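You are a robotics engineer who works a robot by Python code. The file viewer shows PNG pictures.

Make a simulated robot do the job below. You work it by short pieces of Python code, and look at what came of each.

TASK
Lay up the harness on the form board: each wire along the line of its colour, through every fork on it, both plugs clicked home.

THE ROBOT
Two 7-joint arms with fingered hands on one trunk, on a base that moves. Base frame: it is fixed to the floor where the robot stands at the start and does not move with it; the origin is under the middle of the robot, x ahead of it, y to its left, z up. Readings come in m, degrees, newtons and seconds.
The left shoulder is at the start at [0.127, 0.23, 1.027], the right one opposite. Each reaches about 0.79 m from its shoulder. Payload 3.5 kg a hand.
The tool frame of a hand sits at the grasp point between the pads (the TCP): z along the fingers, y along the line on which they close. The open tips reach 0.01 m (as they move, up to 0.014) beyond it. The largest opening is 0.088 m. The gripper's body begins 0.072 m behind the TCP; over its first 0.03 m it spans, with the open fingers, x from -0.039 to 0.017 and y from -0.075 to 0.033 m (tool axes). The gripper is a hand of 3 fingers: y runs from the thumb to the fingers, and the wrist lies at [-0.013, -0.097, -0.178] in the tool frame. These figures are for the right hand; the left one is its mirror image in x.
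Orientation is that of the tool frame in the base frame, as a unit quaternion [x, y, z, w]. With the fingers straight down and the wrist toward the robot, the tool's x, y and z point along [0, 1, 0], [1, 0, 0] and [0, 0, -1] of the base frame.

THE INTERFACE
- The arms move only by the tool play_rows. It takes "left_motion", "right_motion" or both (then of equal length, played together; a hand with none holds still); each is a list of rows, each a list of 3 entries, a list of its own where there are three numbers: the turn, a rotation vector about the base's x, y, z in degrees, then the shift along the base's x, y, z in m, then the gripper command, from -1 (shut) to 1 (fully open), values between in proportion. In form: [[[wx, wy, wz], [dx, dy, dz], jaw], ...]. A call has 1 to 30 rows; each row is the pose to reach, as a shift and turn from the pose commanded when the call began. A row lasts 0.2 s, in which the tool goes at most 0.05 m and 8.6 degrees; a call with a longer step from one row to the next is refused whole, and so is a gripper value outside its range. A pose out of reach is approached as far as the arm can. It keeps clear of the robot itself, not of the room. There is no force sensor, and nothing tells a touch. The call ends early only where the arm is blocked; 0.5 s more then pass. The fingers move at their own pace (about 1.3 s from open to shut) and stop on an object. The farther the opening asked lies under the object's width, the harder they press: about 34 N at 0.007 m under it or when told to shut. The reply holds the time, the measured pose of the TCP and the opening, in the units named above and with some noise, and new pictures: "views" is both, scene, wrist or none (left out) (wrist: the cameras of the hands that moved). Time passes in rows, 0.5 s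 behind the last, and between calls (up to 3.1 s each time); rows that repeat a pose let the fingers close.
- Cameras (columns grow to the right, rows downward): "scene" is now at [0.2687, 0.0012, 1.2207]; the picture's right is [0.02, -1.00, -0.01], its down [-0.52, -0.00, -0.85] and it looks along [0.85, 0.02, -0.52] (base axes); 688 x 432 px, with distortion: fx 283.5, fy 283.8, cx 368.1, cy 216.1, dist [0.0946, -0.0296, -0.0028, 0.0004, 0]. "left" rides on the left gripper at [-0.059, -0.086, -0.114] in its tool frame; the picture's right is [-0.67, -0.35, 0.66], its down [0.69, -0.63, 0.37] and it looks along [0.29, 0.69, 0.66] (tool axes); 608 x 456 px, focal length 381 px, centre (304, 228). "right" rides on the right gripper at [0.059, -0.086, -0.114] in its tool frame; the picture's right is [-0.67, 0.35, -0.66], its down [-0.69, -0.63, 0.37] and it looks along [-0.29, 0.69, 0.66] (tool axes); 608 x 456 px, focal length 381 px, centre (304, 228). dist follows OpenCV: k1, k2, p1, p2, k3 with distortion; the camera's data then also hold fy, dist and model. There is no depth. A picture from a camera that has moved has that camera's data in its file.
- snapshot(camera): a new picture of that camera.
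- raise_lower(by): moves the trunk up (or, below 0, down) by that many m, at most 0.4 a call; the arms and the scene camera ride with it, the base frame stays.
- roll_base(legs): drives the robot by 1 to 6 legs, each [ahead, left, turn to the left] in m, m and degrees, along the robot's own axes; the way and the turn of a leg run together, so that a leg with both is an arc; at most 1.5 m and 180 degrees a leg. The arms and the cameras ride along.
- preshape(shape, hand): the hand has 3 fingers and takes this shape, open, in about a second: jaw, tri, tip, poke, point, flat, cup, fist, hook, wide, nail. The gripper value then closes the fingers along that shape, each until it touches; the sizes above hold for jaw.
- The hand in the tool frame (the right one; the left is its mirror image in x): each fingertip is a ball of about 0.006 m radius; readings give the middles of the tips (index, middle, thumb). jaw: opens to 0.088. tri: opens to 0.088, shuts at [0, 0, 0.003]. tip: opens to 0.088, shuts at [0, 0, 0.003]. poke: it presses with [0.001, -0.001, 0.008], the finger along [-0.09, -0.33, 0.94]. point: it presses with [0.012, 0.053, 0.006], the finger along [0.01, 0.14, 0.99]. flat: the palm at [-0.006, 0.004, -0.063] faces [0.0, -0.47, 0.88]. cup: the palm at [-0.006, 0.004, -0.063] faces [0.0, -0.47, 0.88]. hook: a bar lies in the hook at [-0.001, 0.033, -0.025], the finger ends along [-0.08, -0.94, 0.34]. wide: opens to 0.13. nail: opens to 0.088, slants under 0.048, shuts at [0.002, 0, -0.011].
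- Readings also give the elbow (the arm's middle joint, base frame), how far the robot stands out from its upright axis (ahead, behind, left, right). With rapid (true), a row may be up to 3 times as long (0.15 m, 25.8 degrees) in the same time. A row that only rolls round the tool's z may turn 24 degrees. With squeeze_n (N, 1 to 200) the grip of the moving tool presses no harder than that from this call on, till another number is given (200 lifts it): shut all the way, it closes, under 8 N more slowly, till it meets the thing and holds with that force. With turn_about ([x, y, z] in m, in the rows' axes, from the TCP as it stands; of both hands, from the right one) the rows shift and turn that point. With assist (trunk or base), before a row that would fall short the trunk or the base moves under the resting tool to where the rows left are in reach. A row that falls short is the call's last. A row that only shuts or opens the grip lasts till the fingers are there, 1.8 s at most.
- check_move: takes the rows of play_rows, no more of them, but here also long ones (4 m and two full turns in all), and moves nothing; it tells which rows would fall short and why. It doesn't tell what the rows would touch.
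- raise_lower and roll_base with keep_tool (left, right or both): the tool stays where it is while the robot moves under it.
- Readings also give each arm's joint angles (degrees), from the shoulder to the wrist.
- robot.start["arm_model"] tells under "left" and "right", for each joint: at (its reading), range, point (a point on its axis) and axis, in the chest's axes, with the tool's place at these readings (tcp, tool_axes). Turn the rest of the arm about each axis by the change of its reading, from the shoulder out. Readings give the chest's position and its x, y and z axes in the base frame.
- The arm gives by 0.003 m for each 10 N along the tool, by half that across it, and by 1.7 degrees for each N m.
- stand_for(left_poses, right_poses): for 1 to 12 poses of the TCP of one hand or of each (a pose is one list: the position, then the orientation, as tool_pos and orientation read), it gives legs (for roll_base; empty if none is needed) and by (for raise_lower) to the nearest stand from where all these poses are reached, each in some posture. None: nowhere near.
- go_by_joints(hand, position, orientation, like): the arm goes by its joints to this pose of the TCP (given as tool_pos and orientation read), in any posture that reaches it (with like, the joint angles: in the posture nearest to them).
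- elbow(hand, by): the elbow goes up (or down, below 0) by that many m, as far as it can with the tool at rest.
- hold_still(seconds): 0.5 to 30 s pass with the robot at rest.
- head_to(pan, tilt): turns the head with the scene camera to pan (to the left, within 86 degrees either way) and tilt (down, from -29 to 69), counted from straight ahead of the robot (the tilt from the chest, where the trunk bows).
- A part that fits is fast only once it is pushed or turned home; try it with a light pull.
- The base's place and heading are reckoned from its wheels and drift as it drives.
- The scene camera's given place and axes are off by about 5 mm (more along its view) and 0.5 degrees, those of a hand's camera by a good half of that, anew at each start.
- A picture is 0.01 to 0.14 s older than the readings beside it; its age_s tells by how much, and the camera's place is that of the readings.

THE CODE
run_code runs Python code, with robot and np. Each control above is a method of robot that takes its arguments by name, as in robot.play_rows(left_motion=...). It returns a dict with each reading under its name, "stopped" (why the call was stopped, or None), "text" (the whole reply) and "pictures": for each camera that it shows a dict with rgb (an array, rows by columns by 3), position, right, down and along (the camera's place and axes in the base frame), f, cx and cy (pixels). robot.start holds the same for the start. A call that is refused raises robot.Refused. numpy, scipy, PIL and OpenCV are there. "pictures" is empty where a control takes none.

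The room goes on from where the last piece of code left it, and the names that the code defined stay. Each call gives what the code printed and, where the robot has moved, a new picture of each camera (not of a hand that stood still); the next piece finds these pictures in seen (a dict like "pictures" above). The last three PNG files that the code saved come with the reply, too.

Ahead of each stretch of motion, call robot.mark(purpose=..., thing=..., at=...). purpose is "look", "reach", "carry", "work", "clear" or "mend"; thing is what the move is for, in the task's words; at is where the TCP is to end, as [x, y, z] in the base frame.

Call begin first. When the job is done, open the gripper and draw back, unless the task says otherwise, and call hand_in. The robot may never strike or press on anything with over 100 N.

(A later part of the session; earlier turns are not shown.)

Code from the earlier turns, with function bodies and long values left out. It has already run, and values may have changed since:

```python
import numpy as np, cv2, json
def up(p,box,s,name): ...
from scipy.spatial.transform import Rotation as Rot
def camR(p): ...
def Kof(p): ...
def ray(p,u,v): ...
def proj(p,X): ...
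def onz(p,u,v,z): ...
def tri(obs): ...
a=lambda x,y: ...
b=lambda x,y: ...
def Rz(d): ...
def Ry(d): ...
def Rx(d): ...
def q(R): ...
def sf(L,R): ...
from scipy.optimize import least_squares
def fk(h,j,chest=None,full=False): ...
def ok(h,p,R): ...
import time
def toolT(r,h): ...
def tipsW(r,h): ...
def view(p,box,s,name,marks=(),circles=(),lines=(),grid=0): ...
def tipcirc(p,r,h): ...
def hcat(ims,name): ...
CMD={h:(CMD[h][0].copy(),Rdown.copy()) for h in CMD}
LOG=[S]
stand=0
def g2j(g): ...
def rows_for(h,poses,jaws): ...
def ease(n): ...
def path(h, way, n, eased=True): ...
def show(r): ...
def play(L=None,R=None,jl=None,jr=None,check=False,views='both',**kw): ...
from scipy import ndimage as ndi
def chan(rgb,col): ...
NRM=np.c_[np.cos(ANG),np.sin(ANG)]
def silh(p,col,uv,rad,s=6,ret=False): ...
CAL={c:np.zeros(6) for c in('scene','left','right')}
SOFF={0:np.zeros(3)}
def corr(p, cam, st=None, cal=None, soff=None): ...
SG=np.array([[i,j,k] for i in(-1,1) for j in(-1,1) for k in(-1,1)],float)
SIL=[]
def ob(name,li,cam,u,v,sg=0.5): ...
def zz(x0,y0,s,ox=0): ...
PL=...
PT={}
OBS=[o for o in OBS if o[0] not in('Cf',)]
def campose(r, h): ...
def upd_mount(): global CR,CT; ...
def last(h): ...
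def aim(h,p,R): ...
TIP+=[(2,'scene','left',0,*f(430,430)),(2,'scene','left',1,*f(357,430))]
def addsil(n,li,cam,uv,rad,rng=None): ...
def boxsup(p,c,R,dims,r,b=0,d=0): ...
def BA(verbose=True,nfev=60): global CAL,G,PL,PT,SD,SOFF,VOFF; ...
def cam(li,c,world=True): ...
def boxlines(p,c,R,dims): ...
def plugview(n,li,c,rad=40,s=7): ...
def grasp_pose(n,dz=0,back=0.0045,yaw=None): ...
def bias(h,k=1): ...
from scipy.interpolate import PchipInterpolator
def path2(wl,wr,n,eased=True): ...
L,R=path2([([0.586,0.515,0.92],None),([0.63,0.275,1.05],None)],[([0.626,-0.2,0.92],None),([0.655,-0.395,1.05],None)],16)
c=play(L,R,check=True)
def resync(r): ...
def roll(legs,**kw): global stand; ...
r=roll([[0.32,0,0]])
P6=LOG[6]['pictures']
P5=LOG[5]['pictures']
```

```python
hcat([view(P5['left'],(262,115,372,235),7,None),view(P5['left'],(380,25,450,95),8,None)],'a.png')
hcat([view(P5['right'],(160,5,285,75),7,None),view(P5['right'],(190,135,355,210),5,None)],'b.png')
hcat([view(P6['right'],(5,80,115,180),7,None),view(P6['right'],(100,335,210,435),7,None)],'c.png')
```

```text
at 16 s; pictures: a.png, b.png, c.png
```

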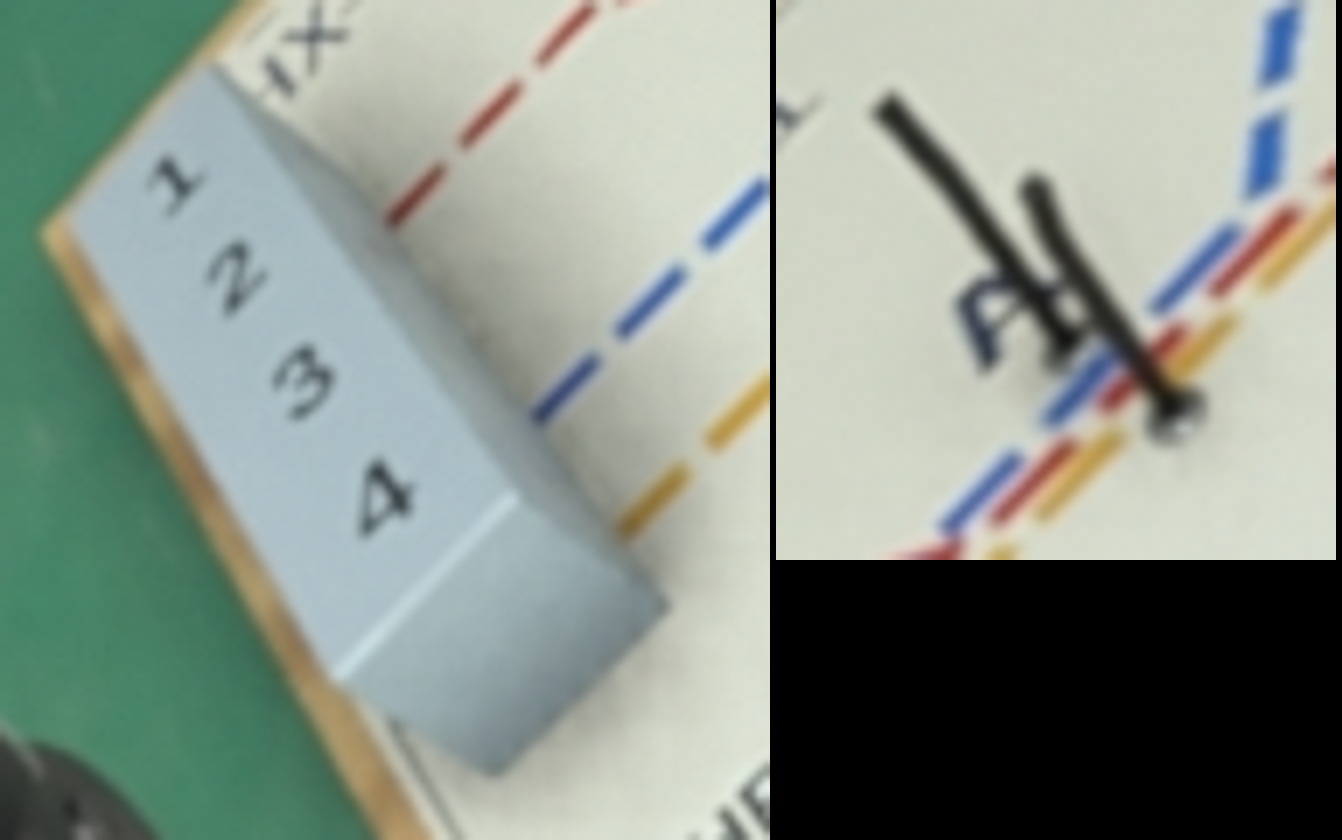

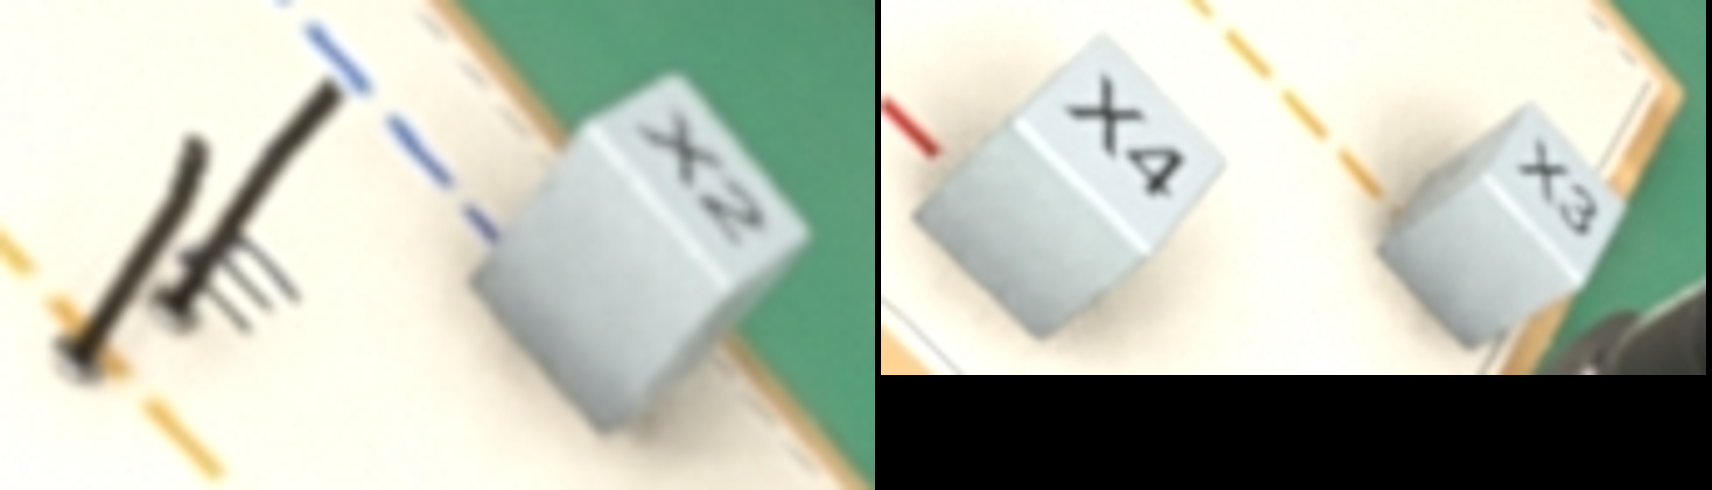

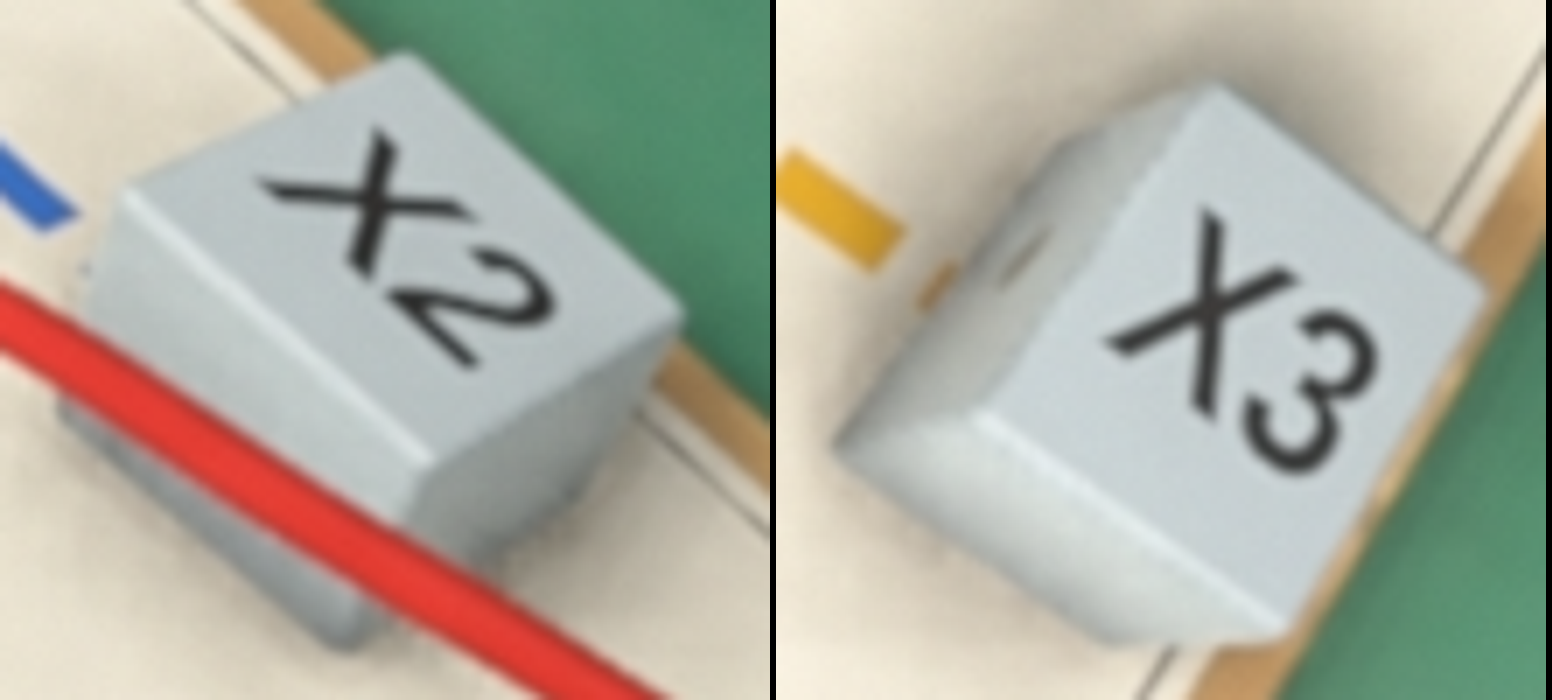

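```python
def many(li,c,f,d,sg=0.5):
    for n,xy in d.items(): ob(n,li,c,*f(*xy),sg=(sg if n[0] not in 'HX' or n[-1]=='h' else sg*1.4))
many(6,'scene',zz(125,245,8),{'H1h':(694,202),'H2h':(614,324),'H3h':(524,464),'H4h':(419,625),'Hflt':(507,80),'Hfrt':(706,78),'Hfrb':(761,213),'Hnlt':(28,680),'Hnrt':(306,660),'Hnrb':(391,823),'Hnlb':(138,841)},0.35)
many(6,'left',zz(350,300,5,886),{'H1h':(1240,173),'H2h':(1373,376),'H3h':(1535,618),'Hfrt':(1108,43),'Hflt':(925,198),'Hfrb':(1228,102)})
many(6,'scene',zz(275,228,7),{'An':(140,544),'Af':(162,452),'Ant':(106,402),'Aft':(138,282),'Bn':(716,534),'Bft':(706,272),'Bnt':(718,392),'Cn':(675,280),'Cf':(637,220),'Cft':(627,66),'Dn':(1242,818),'Df':(1243,698),'Dft':(1281,512),'Dnt':(1274,674),'En':(1525,492),'Ef':(1477,405),'Ent':(1585,350),'Eft':(1507,234)},0.4)
many(6,'scene',zz(585,250,8),{'X3h':(265,230),'X3flt':(239,96),'X3frt':(430,92),'X3nrt':(596,220),'X3nlt':(385,225),'X3nlb':(295,384),'X3flb':(151,247),'X3nrb':(485,380),'X4h':(222,676),'X4flt':(189,506),'X4frt':(415,504),'X4nrt':(619,700),'X4nlt':(369,703),'X4nlb':(257,872),'X4flb':(88,668),'X4nrb':(487,869)},0.35)
many(6,'scene',zz(465,220,8,726),{'X2h':(838,185),'X2flt':(829,79),'X2frt':(980,73),'X2nrt':(1045,162),'X2nlt':(882,167),'X2nlb':(853,311),'X2nrb':(1006,307)},0.35)
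many(5,'left',zz(262,115,7),{'Hfrt':(210,60),'Hflt':(68,212),'Hnlt':(333,684),'Hnrt':(515,494),'Hnrb':(671,603),'Hnlb':(492,780)})
many(5,'left',zz(380,25,8,776),{'An':(1176,416),'Af':(1066,350),'Ant':(1034,183),'Aft':(884,102)})
many(5,'right',zz(160,5,7),{'En':(79,360),'Ef':(173,306),'Ent':(195,142),'Eft':(334,88),'X2flt':(678,70),'X2frt':(813,233),'X2nlb':(468,283),'X2nrb':(605,438),'X2nlt':(585,125),'X2nrt':(728,290)})
many(5,'right',zz(190,135,5,881),{'X4flt':(1103,30),'X4frt':(1228,162),'X4nrt':(1147,254),'X4nlt':(1015,120),'X4nlb':(911,216),'X4nrb':(1041,341),'X3flt':(1530,99),'X3nlt':(1483,175),'X3nrt':(1580,284),'X3nlb':(1376,249),'X3nrb':(1470,353)})
many(6,'right',zz(5,80,7),{'X2flt':(405,46),'X2frt':(689,313),'X2nlt':(122,192),'X2nrt':(426,470),'X2nrb':(343,658)},0.7)
many(6,'right',zz(100,335,7,776),{'X3h':(1025,260),'X3flt':(1215,75),'X3frt':(1491,291),'X3nrt':(1285,636),'X3nlt':(975,412),'X3nlb':(830,450)},0.7)
many(0,'scene',zz(225,170,12),{'H1h':(534,275),'H2h':(487,356),'H3h':(437,436),'H4h':(390,527),'Hnrt':(335,497),'Hnrb':(378,690),'Hfrt':(533,160),'Hflt':(350,166)},0.5)
many(0,'scene',zz(200,150,4),{'X4h':(1252,264),'X3h':(1314,178)})
PAR={}   # name -> [value, prior mean, prior sd]
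def par(n,v,sd,mean=None):
    v=np.atleast_1d(np.array(v,float));PAR[n]=[v.copy(),v.copy() if mean is None else np.zeros_like(v)+mean,np.zeros_like(v)+sd]
for c in CAL:
    k=1 if c=='scene' else 0.6
    par('cal'+c,CAL[c],np.r_[[0.003*k]*2,0.006*k,[0.005*k]*3],0);par('blur'+c,[0.0012,0.0001],[0.001,0.0003])
par('zt',0.824,0.05);par('zb',0.838,0.05);par('ztop',0.891,0.05);par('plug',[0.013,0.0275,0.013,0.001],[0.01,0.01,0.01,0.0005])
par('yaw',0.06,0.1);par('hz',0.866,0.05);par('bz',0.882,0.05);par('hold',[0.02,0.038],0.02);par('head',[0.036,0.076,0.038],0.02)
for n,v in {'H':(0.93,0.295),'X2':(1.07,-0.214),'X3':(0.975,-0.403),'X4':(0.862,-0.324)}.items(): par(n,[*v,0],[0.1,0.1,0.004])
for n in PL: par('pl'+n,PL[n],[0.1,0.1,0.1])
def pproj(p,X):
    c=(np.atleast_2d(X)-p[0])@p[1].T;x=c[:,0]/c[:,2];y=c[:,1]/c[:,2];f,fy,cx,cy,d=p[2]
    if d is not None:
        r2=x*x+y*y;k=1+d[0]*r2+d[1]*r2*r2
        x,y=x*k+2*d[2]*x*y+d[3]*(r2+2*x*x),y*k+d[2]*(r2+2*y*y)+2*d[3]*x*y
    return np.c_[f*x+cx,fy*y+cy],c[:,2]
def rv2(v): return cv2.Rodrigues(np.array(v,float))[0]
def fcam(X,li,c,world=True,noise=True):
    p=LOG[li]['pictures'][c];d=X['cal'+c]
    if noise and f'v{li}{c}' in X: d=d+X[f'v{li}{c}']
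    Rm=camR(p);pos=p['position']+Rm.T@d[:3];Rn=rv2(d[3:])@Rm;st=LOG[li]['stand']
    if world and st:
        o=X[f'st{st}'];Z=rv2([0,0,o[2]]);pos=Z@pos+[o[0],o[1],0];Rn=Rn@Z.T
    return pos,Rn,(p['f'],p.get('fy',p['f']),p['cx'],p['cy'],p.get('dist'))
def mpoint(X,n):
    if n[0] in 'HX':
        b='H' if n[0]=='H' else n[:2];s=n[len(b):];x,y,a=X[b];a=a+X['yaw'][0]
        if s[-1]=='h': u=(2.5-int(s[0]))*X['head'][0] if b=='H' else 0;v=0;z=X['hz'][0]
        else:
            hw,dp=X['head'][1:] if b=='H' else X['hold'];u=hw if s[0]=='f' else -hw
            v=(dp if s[1]=='l' else 0) if b=='H' else (-dp if s[1]=='r' else 0);z=X['bz'][0] if s[2]=='t' else X['zb'][0]
        return np.array([x+u*np.cos(a)-v*np.sin(a),y+u*np.sin(a)+v*np.cos(a),z])
    if n[0] in 'ABCDE': return np.r_[X['p'+n],X['ztop'][0] if n[-1]=='t' else X['zb'][0]+0.0005]
    if n[0]=='k': return np.r_[X['p'+n],X['zb'][0]]
    return X['p'+n]
def fsup(p,c,R,dims,r,b,d):
    f=p[2][0];z=(c-p[0])@p[1][2];r=np.sqrt(r*r+(b*z/f)**2)
    uv,zz_=pproj(p,c+(SG*(np.array(dims)/2-r))@R.T);return (uv@NRM.T+(f*r/zz_)[:,None]).max(0)+d
def XV(): return {k:v[0] for k,v in PAR.items()}
def cam(li,c,world=True):
    pos,Rn,_=fcam(XV(),li,c,world);pp=dict(LOG[li]['pictures'][c]);pp['position']=pos;pp['right'],pp['down'],pp['along']=Rn;return pp
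PLZ={}
EXTRA=[]
def BA(verbose=True,nfev=40):
    global SD
    vk=sorted({(o[1],o[2]) for o in OBS}|{(o[1],o[2]) for o in SIL})
    for li,c in vk:
        if f'v{li}{c}' not in PAR: par(f'v{li}{c}',np.zeros(6),[0.0005]*3+[0.0012]*3)
        st=LOG[li]['stand']
        if st and f'st{st}' not in PAR: par(f'st{st}',PAR[f'st{st-1}'][0] if f'st{st-1}' in PAR else np.zeros(3),0.03)
    for o in OBS:
        n=o[0]
        if n[0] in 'HX' or 'p'+n in PAR: continue
        if n[0] in 'ABCDEk': par('p'+n,onz(cam(o[1],o[2]),o[3],o[4],PAR['ztop' if n[-1]=='t' and n[0]!='k' else 'zb'][0][0])[:2],0.1)
        else: par('p'+n,PT[n],0.1)
    keys=list(PAR);idx={};i=0
    for k in keys: idx[k]=slice(i,i+len(PAR[k][0]));i+=len(PAR[k][0])
    x0=np.concatenate([PAR[k][0] for k in keys]);m0=np.concatenate([PAR[k][1] for k in keys]);s0=np.concatenate([PAR[k][2] for k in keys])
    OV={k:[o for o in OBS if (o[1],o[2])==k] for k in vk};OA={k:np.array([o[3:6] for o in OV[k]]) for k in vk};names={o[0] for o in OBS}
    TW=[tipsW(LOG[li],h)[i] if h not in LOG[li]['pictures'] else campose(LOG[li],h)[0]+campose(LOG[li],h)[1]@np.array(LOG[li][h+'_fingertips'][i]) for li,c,h,i,u,v in TIP]
    def res(x,lab=False):
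        X={k:x[idx[k]] for k in keys};out=[];labs=[];V={k:fcam(X,*k) for k in vk};M={n:mpoint(X,n) for n in names}
        for k in vk:
            if OV[k]:
                e=(pproj(V[k],np.array([M[o[0]] for o in OV[k]]))[0]-OA[k][:,:2])/OA[k][:,2:]
                if lab: out+=list(e);labs+=[o[:3] for o in OV[k]]
                else: out.append(e.ravel())
        for (li,c,h,i,u,v),W in zip(TIP,TW):
            p=fcam(X,li,c,False,noise=(c=='scene'));uv,z=pproj(p,W);out.append((uv[0]-[u,v])/(p[2][0]*0.001/z[0]));labs.append(('tip',li,c,i))
        W_,L_,H_,r_=X['plug']
        for n,li,c,hs in SIL:
            pl=X['pl'+n];e=fsup(V[(li,c)],np.array([pl[0],pl[1],X[PLZ.get(n,'zt')][0]+H_/2]),rv2([0,0,pl[2]]),(W_,L_,H_),r_,*(X['blur'+c]*1000))-hs
            out.append(e[~np.isnan(e)]/0.8);labs.append(('sil',n,li,c))
        for fn in EXTRA:
            for l,e in fn(X,V): out.append(e);labs.append(l)
        if lab: return list(zip(labs,out))+[(('prior',k),(x[idx[k]]-m0[idx[k]])/s0[idx[k]]) for k in keys]
        return np.concatenate(out+[(x-m0)/s0])
    x=x0.copy();lam=1e-4;cost=lambda r:(2*2.25*(np.sqrt(1+r*r/2.25)-1)).sum()/2
    r0=res(x);J=None
    for it in range(nfev):
        if J is None or it in(2,5,12): J=np.array([(res(x+1e-6*np.eye(1,len(x),j)[0])-r0)/1e-6 for j in range(len(x))]).T
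        w=1/np.sqrt(1+r0*r0/2.25);A=J.T@(J*w[:,None]);g=J.T@(w*r0)
        dx=-np.linalg.solve(A+lam*1e-3*np.diag(np.diag(A)),g);r1=res(x+dx)
        if cost(r1)<cost(r0):
            done=cost(r0)-cost(r1)<1e-3;x=x+dx;r0=r1;lam/=3
            if done and it>2: break
        else: lam*=30
    sd=np.sqrt(np.diag(np.linalg.inv(A)));SD={k:sd[idx[k]] for k in keys}
    for k in keys: PAR[k][0]=x[idx[k]].copy()
    if verbose:
        print('cost',round(cost(r0),1),'n',len(r0),'it',it)
        print([(l,float(np.round(np.abs(e).max(),1))) for l,e in res(x,True) if np.abs(e).max()>2.2])
def pp(*ks):
    for k in ks: print(k,PAR[k][0],'sd',SD[k])
t0=time.time();BA();print(time.time()-t0)
pp('calscene','calleft','calright','st1','zt','zb','ztop','plug','yaw','hz','bz','hold','head','H','X2','X3','X4')
for k in PAR:
    if k[0]=='v': print(k,np.round(PAR[k][0]*1000,1))
for n in 'ABCDE': print(n,[PAR['p'+n+s][0] for s in('n','f','nt','ft') if 'p'+n+s in PAR])
```

```text
cost 150.4 n 1188 it 20
[(('sil', 'rL', 0, 'scene'), 2.5), (('sil', 'rL', 1, 'left'), 2.3), (('sil', 'rR', 2, 'right'), 3.4), (('sil', 'rL', 2, 'left'), 3.3)]
5.975172996520996
calscene [-0.0028 -0.0023 -0.0003 -0.0038 -0.002  -0.0048] sd [0.0008 0.0007 0.0007 0.0014 0.0012 0.0009]
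calleft [ 0.0001 -0.0007 -0.0066 -0.0006  0.0006  0.001 ] sd [0.0006 0.0006 0.0011 0.0016 0.0017 0.0015]
calright [0.0039 0.0003 0.0006 0.0028 0.0011 0.0018] sd [0.0005 0.0005 0.0012 0.0016 0.0013 0.0013]
st1 [-0.0018 -0.0053  0.0041] sd [0.0009 0.0017 0.0016]
zt [0.8232] sd [0.0009]
zb [0.8361] sd [0.001]
ztop [0.8897] sd [0.001]
plug [0.0136 0.0273 0.0124 0.0016] sd [0.0004 0.0003 0.0004 0.0004]
yaw [0.0577] sd [0.0038]
hz [0.8605] sd [0.0011]
bz [0.8805] sd [0.001]
hold [0.0193 0.0389] sd [0.0001 0.0002]
head [0.038  0.0797 0.044 ] sd [0.0002 0.0003 0.0004]
H [0.9363 0.2988 0.0026] sd [0.0015 0.0008 0.0034]
X2 [ 1.0767 -0.2149  0.0005] sd [0.0016 0.0007 0.0036]
X3 [ 0.9776 -0.4114 -0.0013] sd [0.0015 0.0009 0.0037]
X4 [ 0.8674 -0.3275 -0.0017] sd [0.0013 0.0007 0.0037]
v0left [ 0.   0.  -0.1 -0.1 -0.2 -0. ]
v0right [ 0.2  0.5 -0.1  0.4 -0.9  0.2]
v0scene [-0.1 -0.1 -0.  -0.2 -0.3  0.4]
v1left [-0.4 -1.  -0.6 -0.8  0.3  0.4]
v1right [-0.1 -0.2 -0.2  0.   0.1 -0.3]
v1scene [-0.   0.   0.1 -0.1 -0.1  0.3]
v2left [ 0.3  0.3  0.6  0.4 -0.1 -0.4]
v2right [0.1 0.  0.5 0.6 0.5 0. ]
v2scene [ 0.1  0.1 -0.1  0.2 -0.3 -0.1]
v5left [-0.2  0.   0.1  0.3  0.7  0.1]
v5right [-0.1 -0.1 -0.2 -0.4  0.2  0.3]
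v6left [ 0.2 -0.1 -0.  -0.4 -0.5  0.1]
v6right [-0.2 -0.1 -0.  -0.3  0.5  0.1]
v6scene [-0.  -0.   0.  -0.1  0.6 -0.9]
A [array([0.9304, 0.1377]), array([0.9599, 0.1397]), array([0.9244, 0.1367]), array([0.9643, 0.1394])]
B [array([ 0.934 , -0.0025]), array([ 0.9275, -0.0029]), array([ 0.9675, -0.0005])]
C [array([1.0257, 0.0083]), array([1.051 , 0.0197]), array([1.0181, 0.0055]), array([1.0545, 0.0218])]
D [array([ 0.8606, -0.1118]), array([ 0.8889, -0.1199]), array([ 0.8543, -0.1098]), array([ 0.8934, -0.1217])]
E [array([ 0.9503, -0.202 ]), array([ 0.9793, -0.1999]), array([ 0.9441, -0.2021]), array([ 0.9847, -0.1997])]
at 16 s; pictures: none, as the robot has not moved
```

```python
def W2B(p):
    if stand==0: return np.array(p,float)
    o=PAR[f'st{stand}'][0];return rv2([0,0,o[2]]).T@(np.array(p,float)-[o[0],o[1],0])
def B2W(p):
    if stand==0: return np.array(p,float)
    o=PAR[f'st{stand}'][0];return rv2([0,0,o[2]])@np.array(p,float)+[o[0],o[1],0]
def yawB(a): return a-(np.degrees(PAR[f'st{stand}'][0][2]) if stand else 0)
zb=PAR['zb'][0][0]
bl=np.array([-0.002,0.001,0.001]);br=np.array([-0.002,0,0.002])
pl=W2B([0.822,0.22,zb+0.019])-bl;pr=W2B([0.83,-0.435,0.97])-br
L,R=path2([([0.835,0.24,1.02],None),(pl,None)],[([0.84,-0.43,1.04],None),(pr,None)],16)
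print(np.round([np.linalg.norm(l[0]-r_[0]) for l,r_ in zip(L,R)],3))
c=play(L,R,check=True)
if 'every row is in reach' in c['text']:
    robot.mark(purpose='mend',thing='left plug of the red wire, rolled in the grip',at=[float(x) for x in pl])
    r=play(L,R)
    for h in('left','right'): print(r[h+'_fingertips'])
    P=r['pictures'];hcat([view(P['left'],(260,230,400,370),5,None),view(P['right'],(208,230,348,370),5,None)],'a.png')
```

```text
[0.671 0.672 0.672 0.673 0.673 0.673 0.672 0.669 0.667 0.665 0.663 0.662 0.662 0.662 0.663 0.664]
every row is in reach
left fingertips at the last pose, as now bent (base frame): [[0.807, 0.218, 0.862], [0.843, 0.232, 0.846], [0.829, 0.228, 0.859]]
right fingertips at the last pose, as now bent (base frame): [[0.836, -0.427, 0.968], [0.836, -0.437, 0.968], [0.816, -0.432, 0.968]]
t 20.4 stopped None base [0.322, 0.0008, 0.0] chest [0.3945, 0.0011, 1.0076]
left [0.8215 0.2218 0.8554] err mm [-5.2  0.9  1.3] rot [-0.05  0.02 -0.22] gap 0.0 elbow [0.6035, 0.4887, 1.0844] j [104.3, 89.0, -80.3, 138.0, 85.9, -86.3, 110.1]
right [ 0.8268 -0.4331  0.9708] err mm [-5.2  0.   2.8] rot [ 0.08 -0.02 -0.  ] gap 0.0052 elbow [0.4419, -0.5, 1.1492] j [60.0, 124.4, -36.4, 110.4, 127.0, -59.5, 30.9]
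LOG 7
[[-0.0041, -0.014, -0.0069], [0.0104, 0.0216, 0.0093], [0.0077, 0.0073, -0.0042]]
[[0.0053, 0.0083, 0.0029], [-0.0078, 0.0107, 0.0053], [-0.0029, -0.01, 0.0008]]
at 20 s; pictures: scene, right, left, a.png
```

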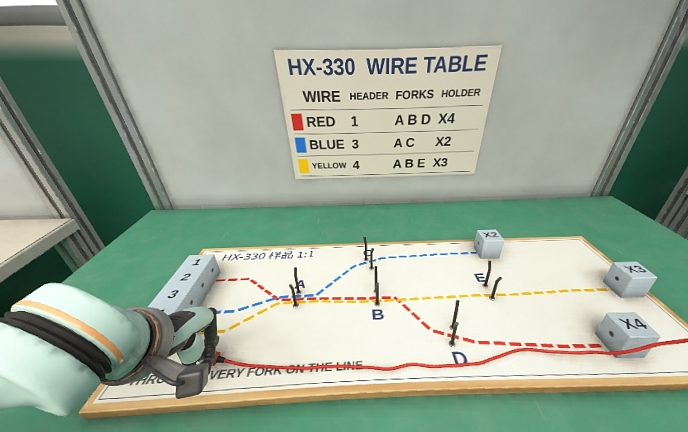

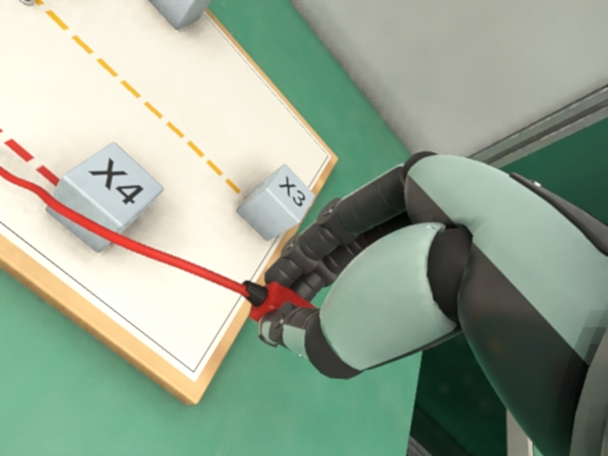

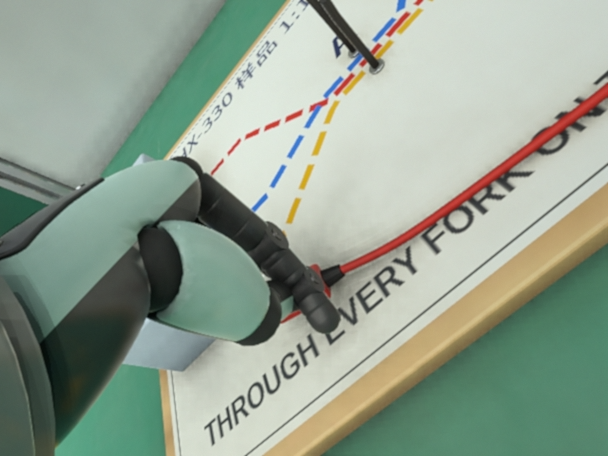

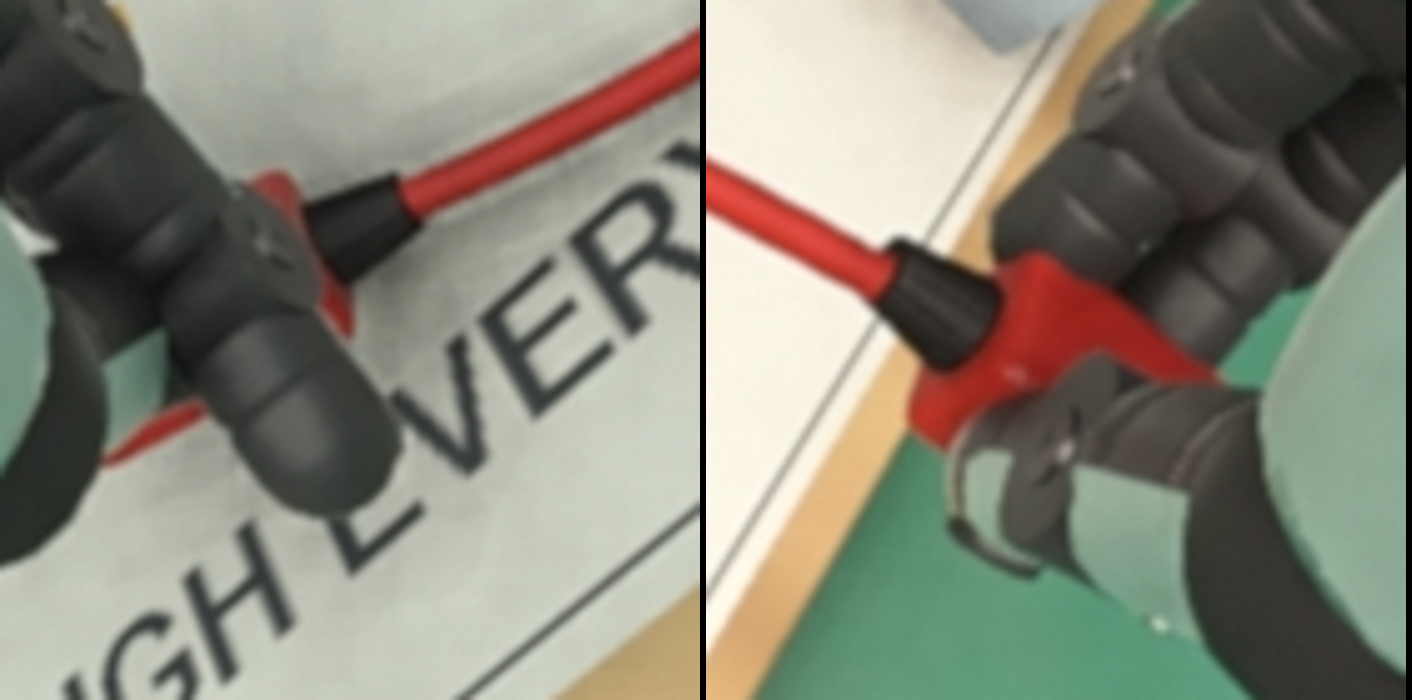

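```python
t,Rl=CMD['left']
L=[(t,Rl),(t+[0.001,0,0.003],Rl),(t+[0.003,0,0.008],Rl),(t+[0.005,0,0.013],Rl),(t+[0.006,0,0.015],Rl)]
r=play(L,[CMD['right']]*5,[g2j(0.016),g2j(0.024),g2j(0.032),g2j(0.034),g2j(0.034)],-1,squeeze_n=12)
for h in('left','right'): print(r[h+'_fingertips'])
P=r['pictures'];hcat([view(P['left'],(260,230,400,370),5,None),view(P['right'],(208,230,348,370),5,None)],'a.png')
```

```text
t 24.9 stopped None base [0.322, 0.0008, 0.0] chest [0.3944, 0.001, 1.0076]
left [0.8281 0.2225 0.8709] err mm [-4.6  1.6  1.8] rot [-0.05  0.02 -0.22] gap 0.0329 elbow [0.6008, 0.4866, 1.0853] j [106.1, 89.2, -79.2, 136.5, 89.3, -87.0, 108.1]
right [ 0.8268 -0.4332  0.9707] err mm [-5.2 -0.1  2.7] rot [ 0.08 -0.02 -0.  ] gap 0.0 elbow [0.4419, -0.5, 1.1492] j [60.0, 124.3, -36.4, 110.4, 127.0, -59.6, 30.9]
LOG 8
[[-0.0054, 0.0235, 0.0028], [0.0091, 0.023, 0.0032], [0.0007, -0.0242, 0.0025]]
[[0.0041, -0.008, -0.0017], [-0.0094, 0.0183, 0.0094], [-0.0038, 0.0018, -0.0016]]
at 25 s; pictures: scene, right, left, a.png
```

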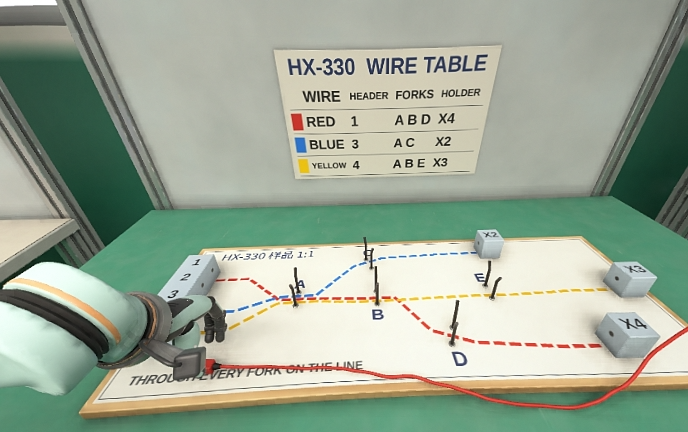

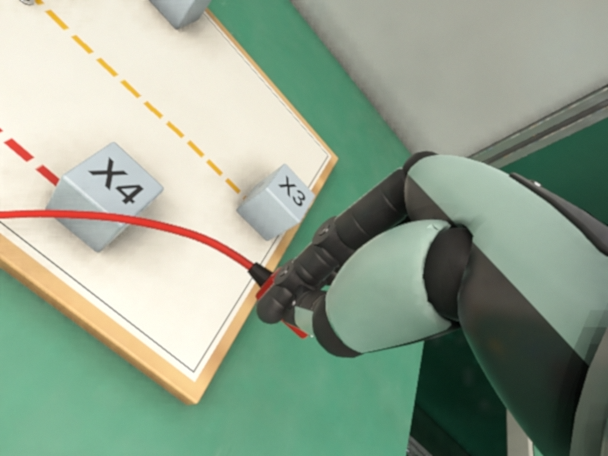

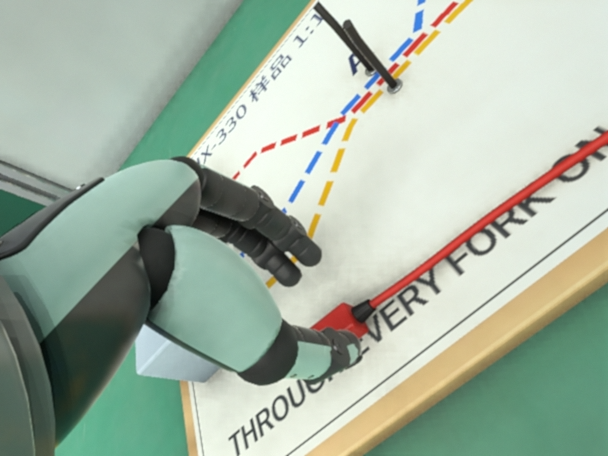

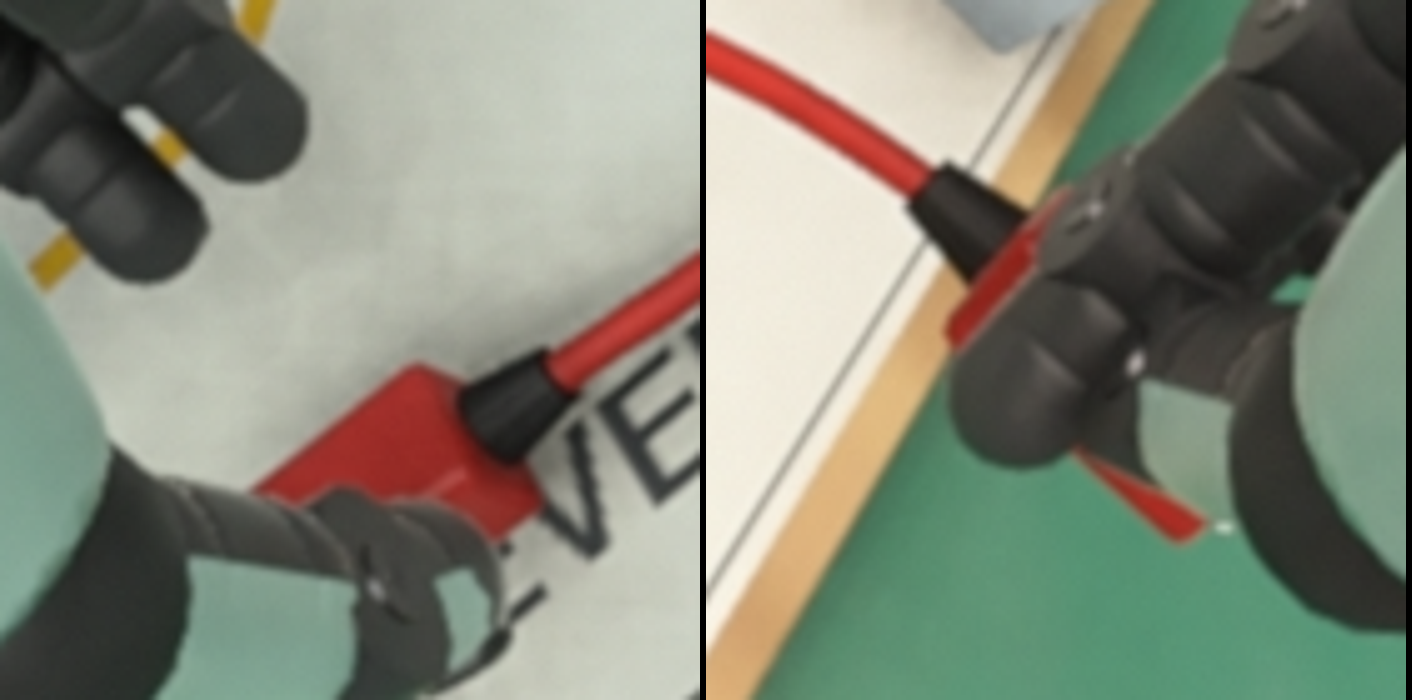

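```python
def contour(p,col,uv,rad,s=6):
    x0,y0=max(0,int(uv[0]-rad)),max(0,int(uv[1]-rad));x1,y1=int(uv[0]+rad)+1,int(uv[1]+rad)+1
    rgb=p['rgb'][y0:y1,x0:x1]
    c=cv2.resize(chan(rgb,col),None,fx=s,fy=s,interpolation=cv2.INTER_CUBIC)
    cy,cx=int((uv[1]-y0+.5)*s),int((uv[0]-x0+.5)*s)
    fg=np.median(c[max(0,cy-s):cy+s,max(0,cx-s):cx+s]);bg=np.percentile(c,40)
    m=c>bg+0.35*(fg-bg);lab,n=ndi.label(m);m=(lab==lab[cy,cx]).astype(np.uint8)
    cs=max(cv2.findContours(m,cv2.RETR_EXTERNAL,cv2.CHAIN_APPROX_NONE)[0],key=len)[:,0].astype(float)
    sm=np.c_[ndi.gaussian_filter1d(cs[:,0],s,mode='wrap'),ndi.gaussian_filter1d(cs[:,1],s,mode='wrap')]
    tg=np.roll(sm,-1,0)-np.roll(sm,1,0);nr=np.c_[-tg[:,1],tg[:,0]];nr/=np.linalg.norm(nr,axis=1)[:,None]+1e-9
    if np.mean(ndi.map_coordinates(c,(sm+nr*s)[:,::-1].T,order=1,mode='nearest')-ndi.map_coordinates(c,(sm-nr*s)[:,::-1].T,order=1,mode='nearest'))>0: nr=-nr
    out=[];ts=np.arange(-2.5*s,2.5*s+1)
    for P,N in zip(sm[::s],nr[::s]):
        pr=ndi.map_coordinates(c,(P+ts[:,None]*N)[:,::-1].T,order=1,mode='nearest');h=(pr[:4].mean()+pr[-4:].mean())/2
        k=np.nonzero((pr[:-1]>=h)&(pr[1:]<h))[0]
        if len(k): k=k[np.argmin(np.abs(ts[k]))];out.append(np.r_[(P+(ts[k]+(pr[k]-h)/(pr[k]-pr[k+1]))*N+.5)/s-.5+[x0,y0],N])
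    return np.array(out)
A2=np.radians(np.arange(0,360,1.5));N2=np.c_[np.cos(A2),np.sin(A2)]
def sdist(p,c,R,dims,r,C):
    uv,z=pproj(p,c+(SG*(np.array(dims)/2-r))@R.T);h=(uv@N2.T+(p[2][0]*r/z)[:,None]).max(0)
    D=C[:,:2]@N2.T-h;k=D.argmax(1);return D.max(1),(N2[k]*C[:,2:]).sum(1)
X=XV();H0=0.012
VW=[('bL',2,'left',(497,78),55),('yL',2,'left',(406,60),45),('bL',3,'left',(483,45),60),('yL',3,'left',(386,33),45),('rL',1,'left',(404,332),42),('bL',1,'left',(515,151),42),('rR',1,'right',(182,332),42),('bR',1,'right',(223,280),42),('rL',3,'left',(320,303),50),('rR',3,'right',(280,305),50)]
CT_=[contour(LOG[li]['pictures'][c],n[0],uv,rad) for n,li,c,uv,rad in VW]
x=np.r_[0.012,0.026,0.012,0.001,np.concatenate([X['pl'+v[0]] for v in VW])]
def rs_(x,keep=None):
    o=[]
    for i,(v,C) in enumerate(zip(VW,CT_)):
        a=x[4+3*i:7+3*i];d,al=sdist(fcam(X,v[1],v[2]),np.array([a[0],a[1],X['zt'][0]+x[2]/2]),rv2([0,0,a[2]]),x[:3],x[3],C)
        o.append((d,al) if keep is None else d[keep[i]])
    return o if keep is None else np.concatenate(o)
for th in(4,2,1.2,0.8):
    keep=[(d>-th)&(al>0.93) for d,al in rs_(x)];s_=least_squares(rs_,x,args=(keep,),x_scale=0.001,loss='soft_l1',f_scale=0.3);x=s_.x
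print(x[:4],np.std(s_.fun))
for i,v in enumerate(VW): print(v[:3],x[4+3*i:6+3*i],np.degrees(x[6+3*i]),keep[i].sum(),len(keep[i]))
DIM=x[:3].copy();RB=x[3];xs_=x.copy()
def pmodel(p,c,R,sgn,bl=0.009,br=0.0027,pin=0.012):
    # lines of the plug; sgn=+1: pin toward +y of the plug frame
    ls=boxlines(p,c,R,DIM);ax=R[:,1]*sgn
    a,b_,c_,d_=proj(p,[c+ax*DIM[1]/2,c+ax*(DIM[1]/2+pin),c-ax*DIM[1]/2,c-ax*(DIM[1]/2+bl)])
    return ls+[(a,b_),(c_,d_)],[b_,d_]
ims=[]
for i in(0,2,6,8,9,4):
    v=VW[i];p=cam(v[1],v[2]);a=x[4+3*i:7+3*i];c=np.array([a[0],a[1],X['zt'][0]+x[2]/2]);u=proj(p,c);ls,ms=pmodel(p,c,rv2([0,0,a[2]]),1 if v[0][1]=='L' else -1)
    ims.append(view(p,(u[0]-55,max(0,u[1]-55),u[0]+55,u[1]+55),5,None,lines=ls,marks=ms))
hcat(ims[:3],'a.png');hcat(ims[3:],'b.png')
```

```text
[0.0134 0.0276 0.013  0.0009] 0.2357316663341989
('bL', 2, 'left') [0.6323 0.4122] 3.373868321876491 159 184
('yL', 2, 'left') [0.6904 0.4286] 4.071127364888802 122 141
('bL', 3, 'left') [0.6335 0.4134] 3.507350489062605 179 206
('yL', 3, 'left') [0.6915 0.4299] 4.651985962938879 130 152
('rL', 1, 'left') [0.5841 0.5319] 3.1232156654997345 98 122
('bL', 1, 'left') [0.6323 0.4121] 3.6988848318054566 115 134
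('rR', 1, 'right') [ 0.6252 -0.2013] 3.2734483249707584 105 128
('bR', 1, 'right') [ 0.6691 -0.202 ] 3.298611861478807 95 112
('rL', 3, 'left') [0.5852 0.533 ] 4.160181809549217 76 156
('rR', 3, 'right') [ 0.6245 -0.2022] 2.5481817249627663 92 169
at 25 s; pictures: a.png, b.png
```

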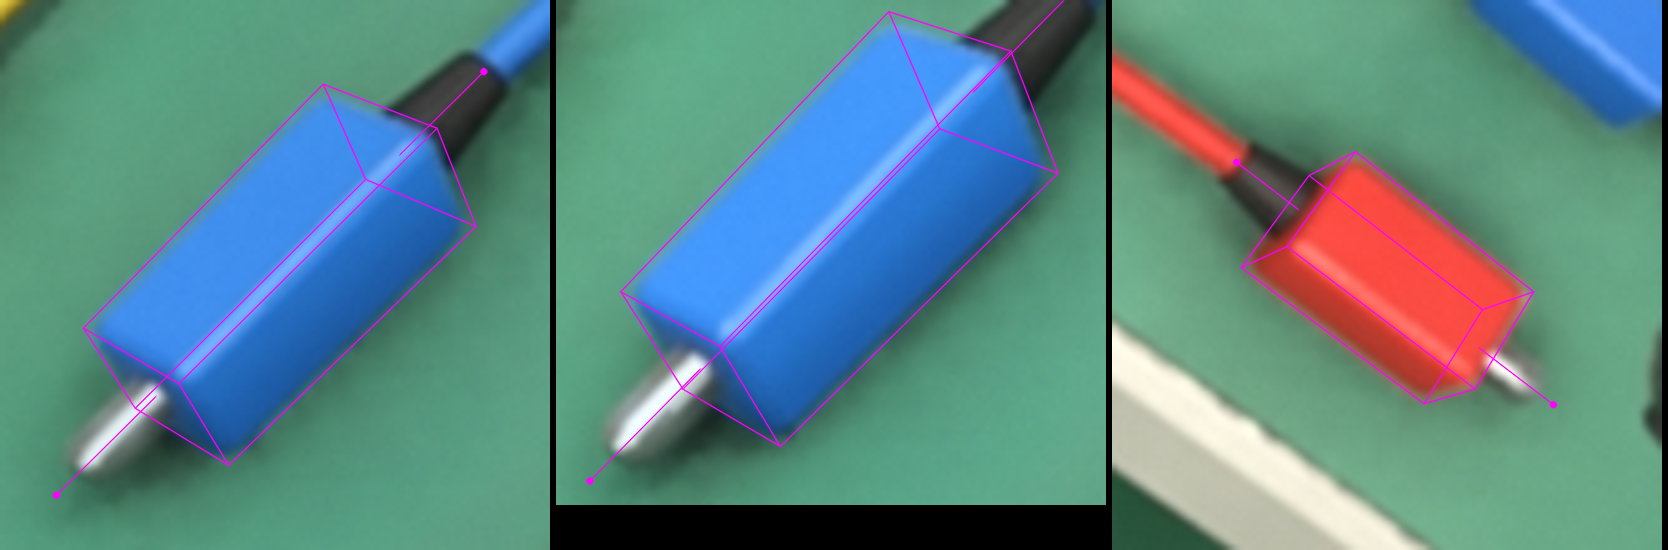

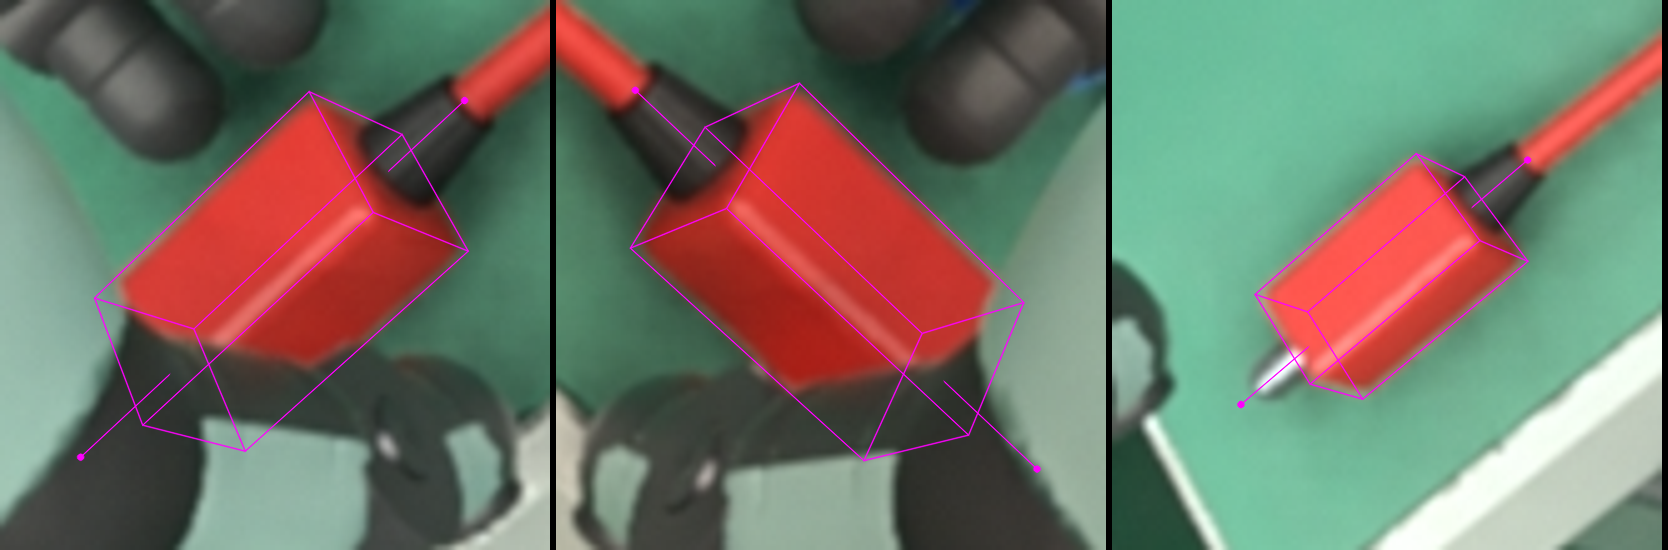

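```python
DIM=np.array([0.0132,0.0276,0.0132]);PIN=0.009;BOOT=0.009
def fit_lying(li,c,col,uv,rad,z,init,sgn,J=None,name='a.png'):
    X=XV();p=fcam(X,li,c,False);C=contour(LOG[li]['pictures'][c],col,uv,rad);a=np.array(init,float)
    def f(a,keep=None):
        R=rv2([0,0,a[2]]);cc=np.array([a[0],a[1],z+DIM[2]/2]);d,al=sdist(p,cc,R,DIM,RB,C)
        if keep is None: return d,al
        e=d[keep]
        if J is not None: e=np.r_[e,3*(pproj(p,cc-sgn*R[:,1]*(DIM[1]/2+BOOT))[0][0]-J)]
        return e
    for th,al0 in((8,0.85),(4,0.9),(2,0.93),(1.2,0.93),(0.8,0.93)):
        d,al=f(a);keep=(d>-th)&(al>al0);s=least_squares(f,a,args=(keep,),x_scale=0.001,loss='soft_l1',f_scale=0.3);a=s.x
    pc=cam(li,c,False);cc=np.array([a[0],a[1],z+DIM[2]/2]);u=proj(pc,cc);ls,ms=pmodel(pc,cc,rv2([0,0,a[2]]),sgn,pin=PIN)
    im=view(pc,(u[0]-60,u[1]-60,u[0]+60,u[1]+60),6,name,lines=ls,marks=ms,circles=[(x,y,0.25) for x,y in C[keep,:2]])
    print('plug',a[:2],'yaw',round(np.degrees(a[2]),1),'n',keep.sum(),'rms',round(np.std(s.fun),2));return a,im
zb=PAR['zb'][0][0]
Jp=zz(260,230,5)(563,372);pc=cam(8,'left',False);Jw=onz(pc,*Jp,zb+0.0066);print(Jw)
aL,_=fit_lying(8,'left','r',(345,317),50,zb,[Jw[0],Jw[1]+0.0228,0],1,Jp)
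print(campose(LOG[8],'left')[0],toolT(LOG[8],'left')[0])
p=cam(8,'scene',False);ls,ms=pmodel(p,np.array([*aL[:2],zb+0.0066]),rv2([0,0,aL[2]]),1,pin=PIN);view(p,(170,320,260,390),10,'b.png',lines=ls,marks=ms);
```

```text
[0.8258 0.2126 0.8427]
plug [0.8261 0.2363] yaw 0.0 n 56 rms 0.73
[0.8277 0.2225 0.8708] [0.8281 0.2225 0.8709]
at 25 s; pictures: a.png, b.png
```

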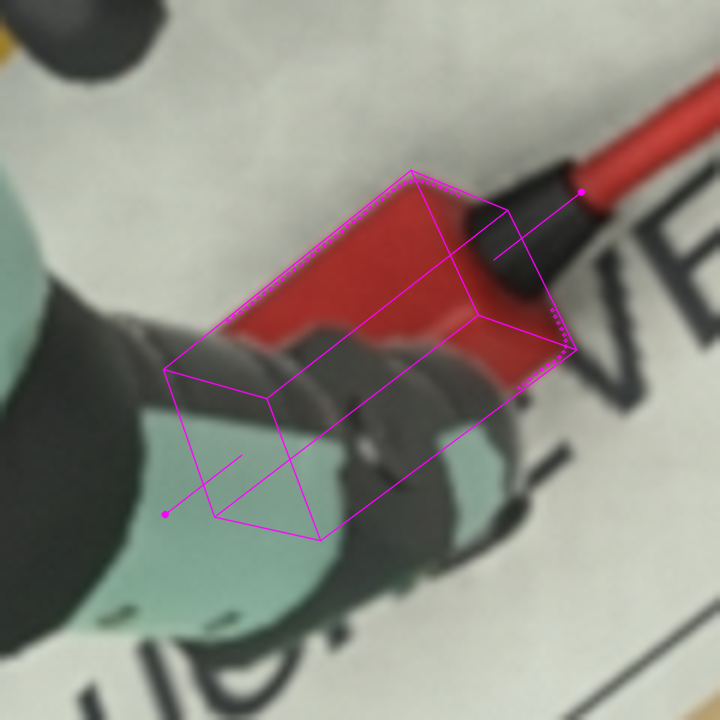

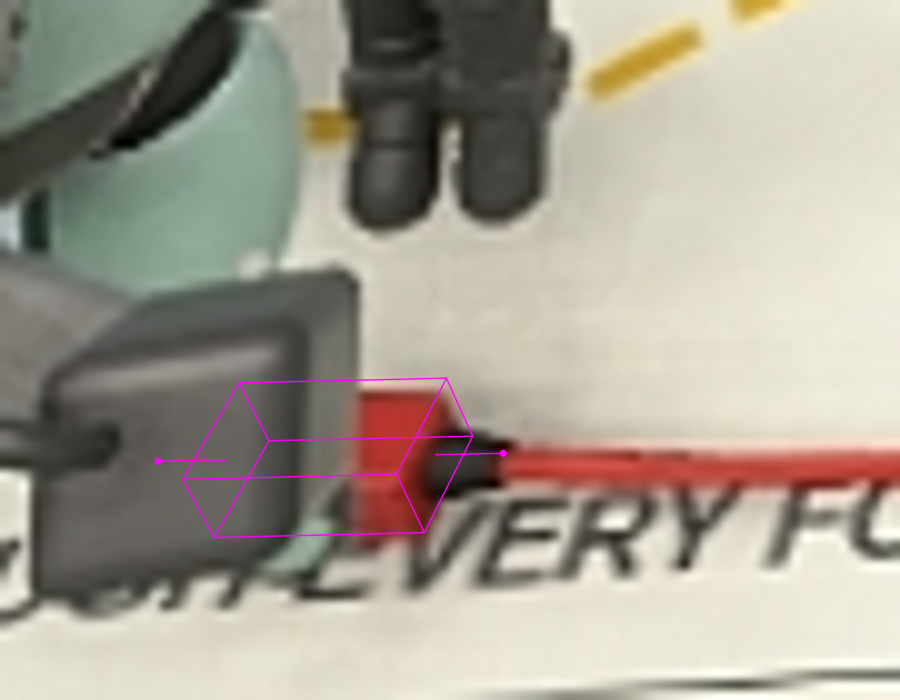

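```python
import inspect
_ls=least_squares
def least_squares(f,x,**kw):
    kw['x_scale']='jac';x=np.array(x,float)
    s=_ls(lambda y,*a:f(y-1,*a),x+1,diff_step=1e-6,**kw);s.x=s.x-1;return s
aL,_=fit_lying(8,'left','r',(345,317),50,zb,[Jw[0],Jw[1]+0.0228,0],1,Jp)
P7=LOG[7]['pictures'];P8=LOG[8]['pictures']
hcat([view(P8['left'],(305,0,415,105),7,None),view(P7['left'],(330,25,400,85),7,None)],'b.png')
hcat([view(P8['right'],(35,135,175,260),6,None),view(P8['right'],(228,150,340,250),6,None)],'c.png')
```

```text
plug [0.8261 0.2363] yaw 0.0 n 56 rms 0.73
at 25 s; pictures: a.png, b.png, c.png
```

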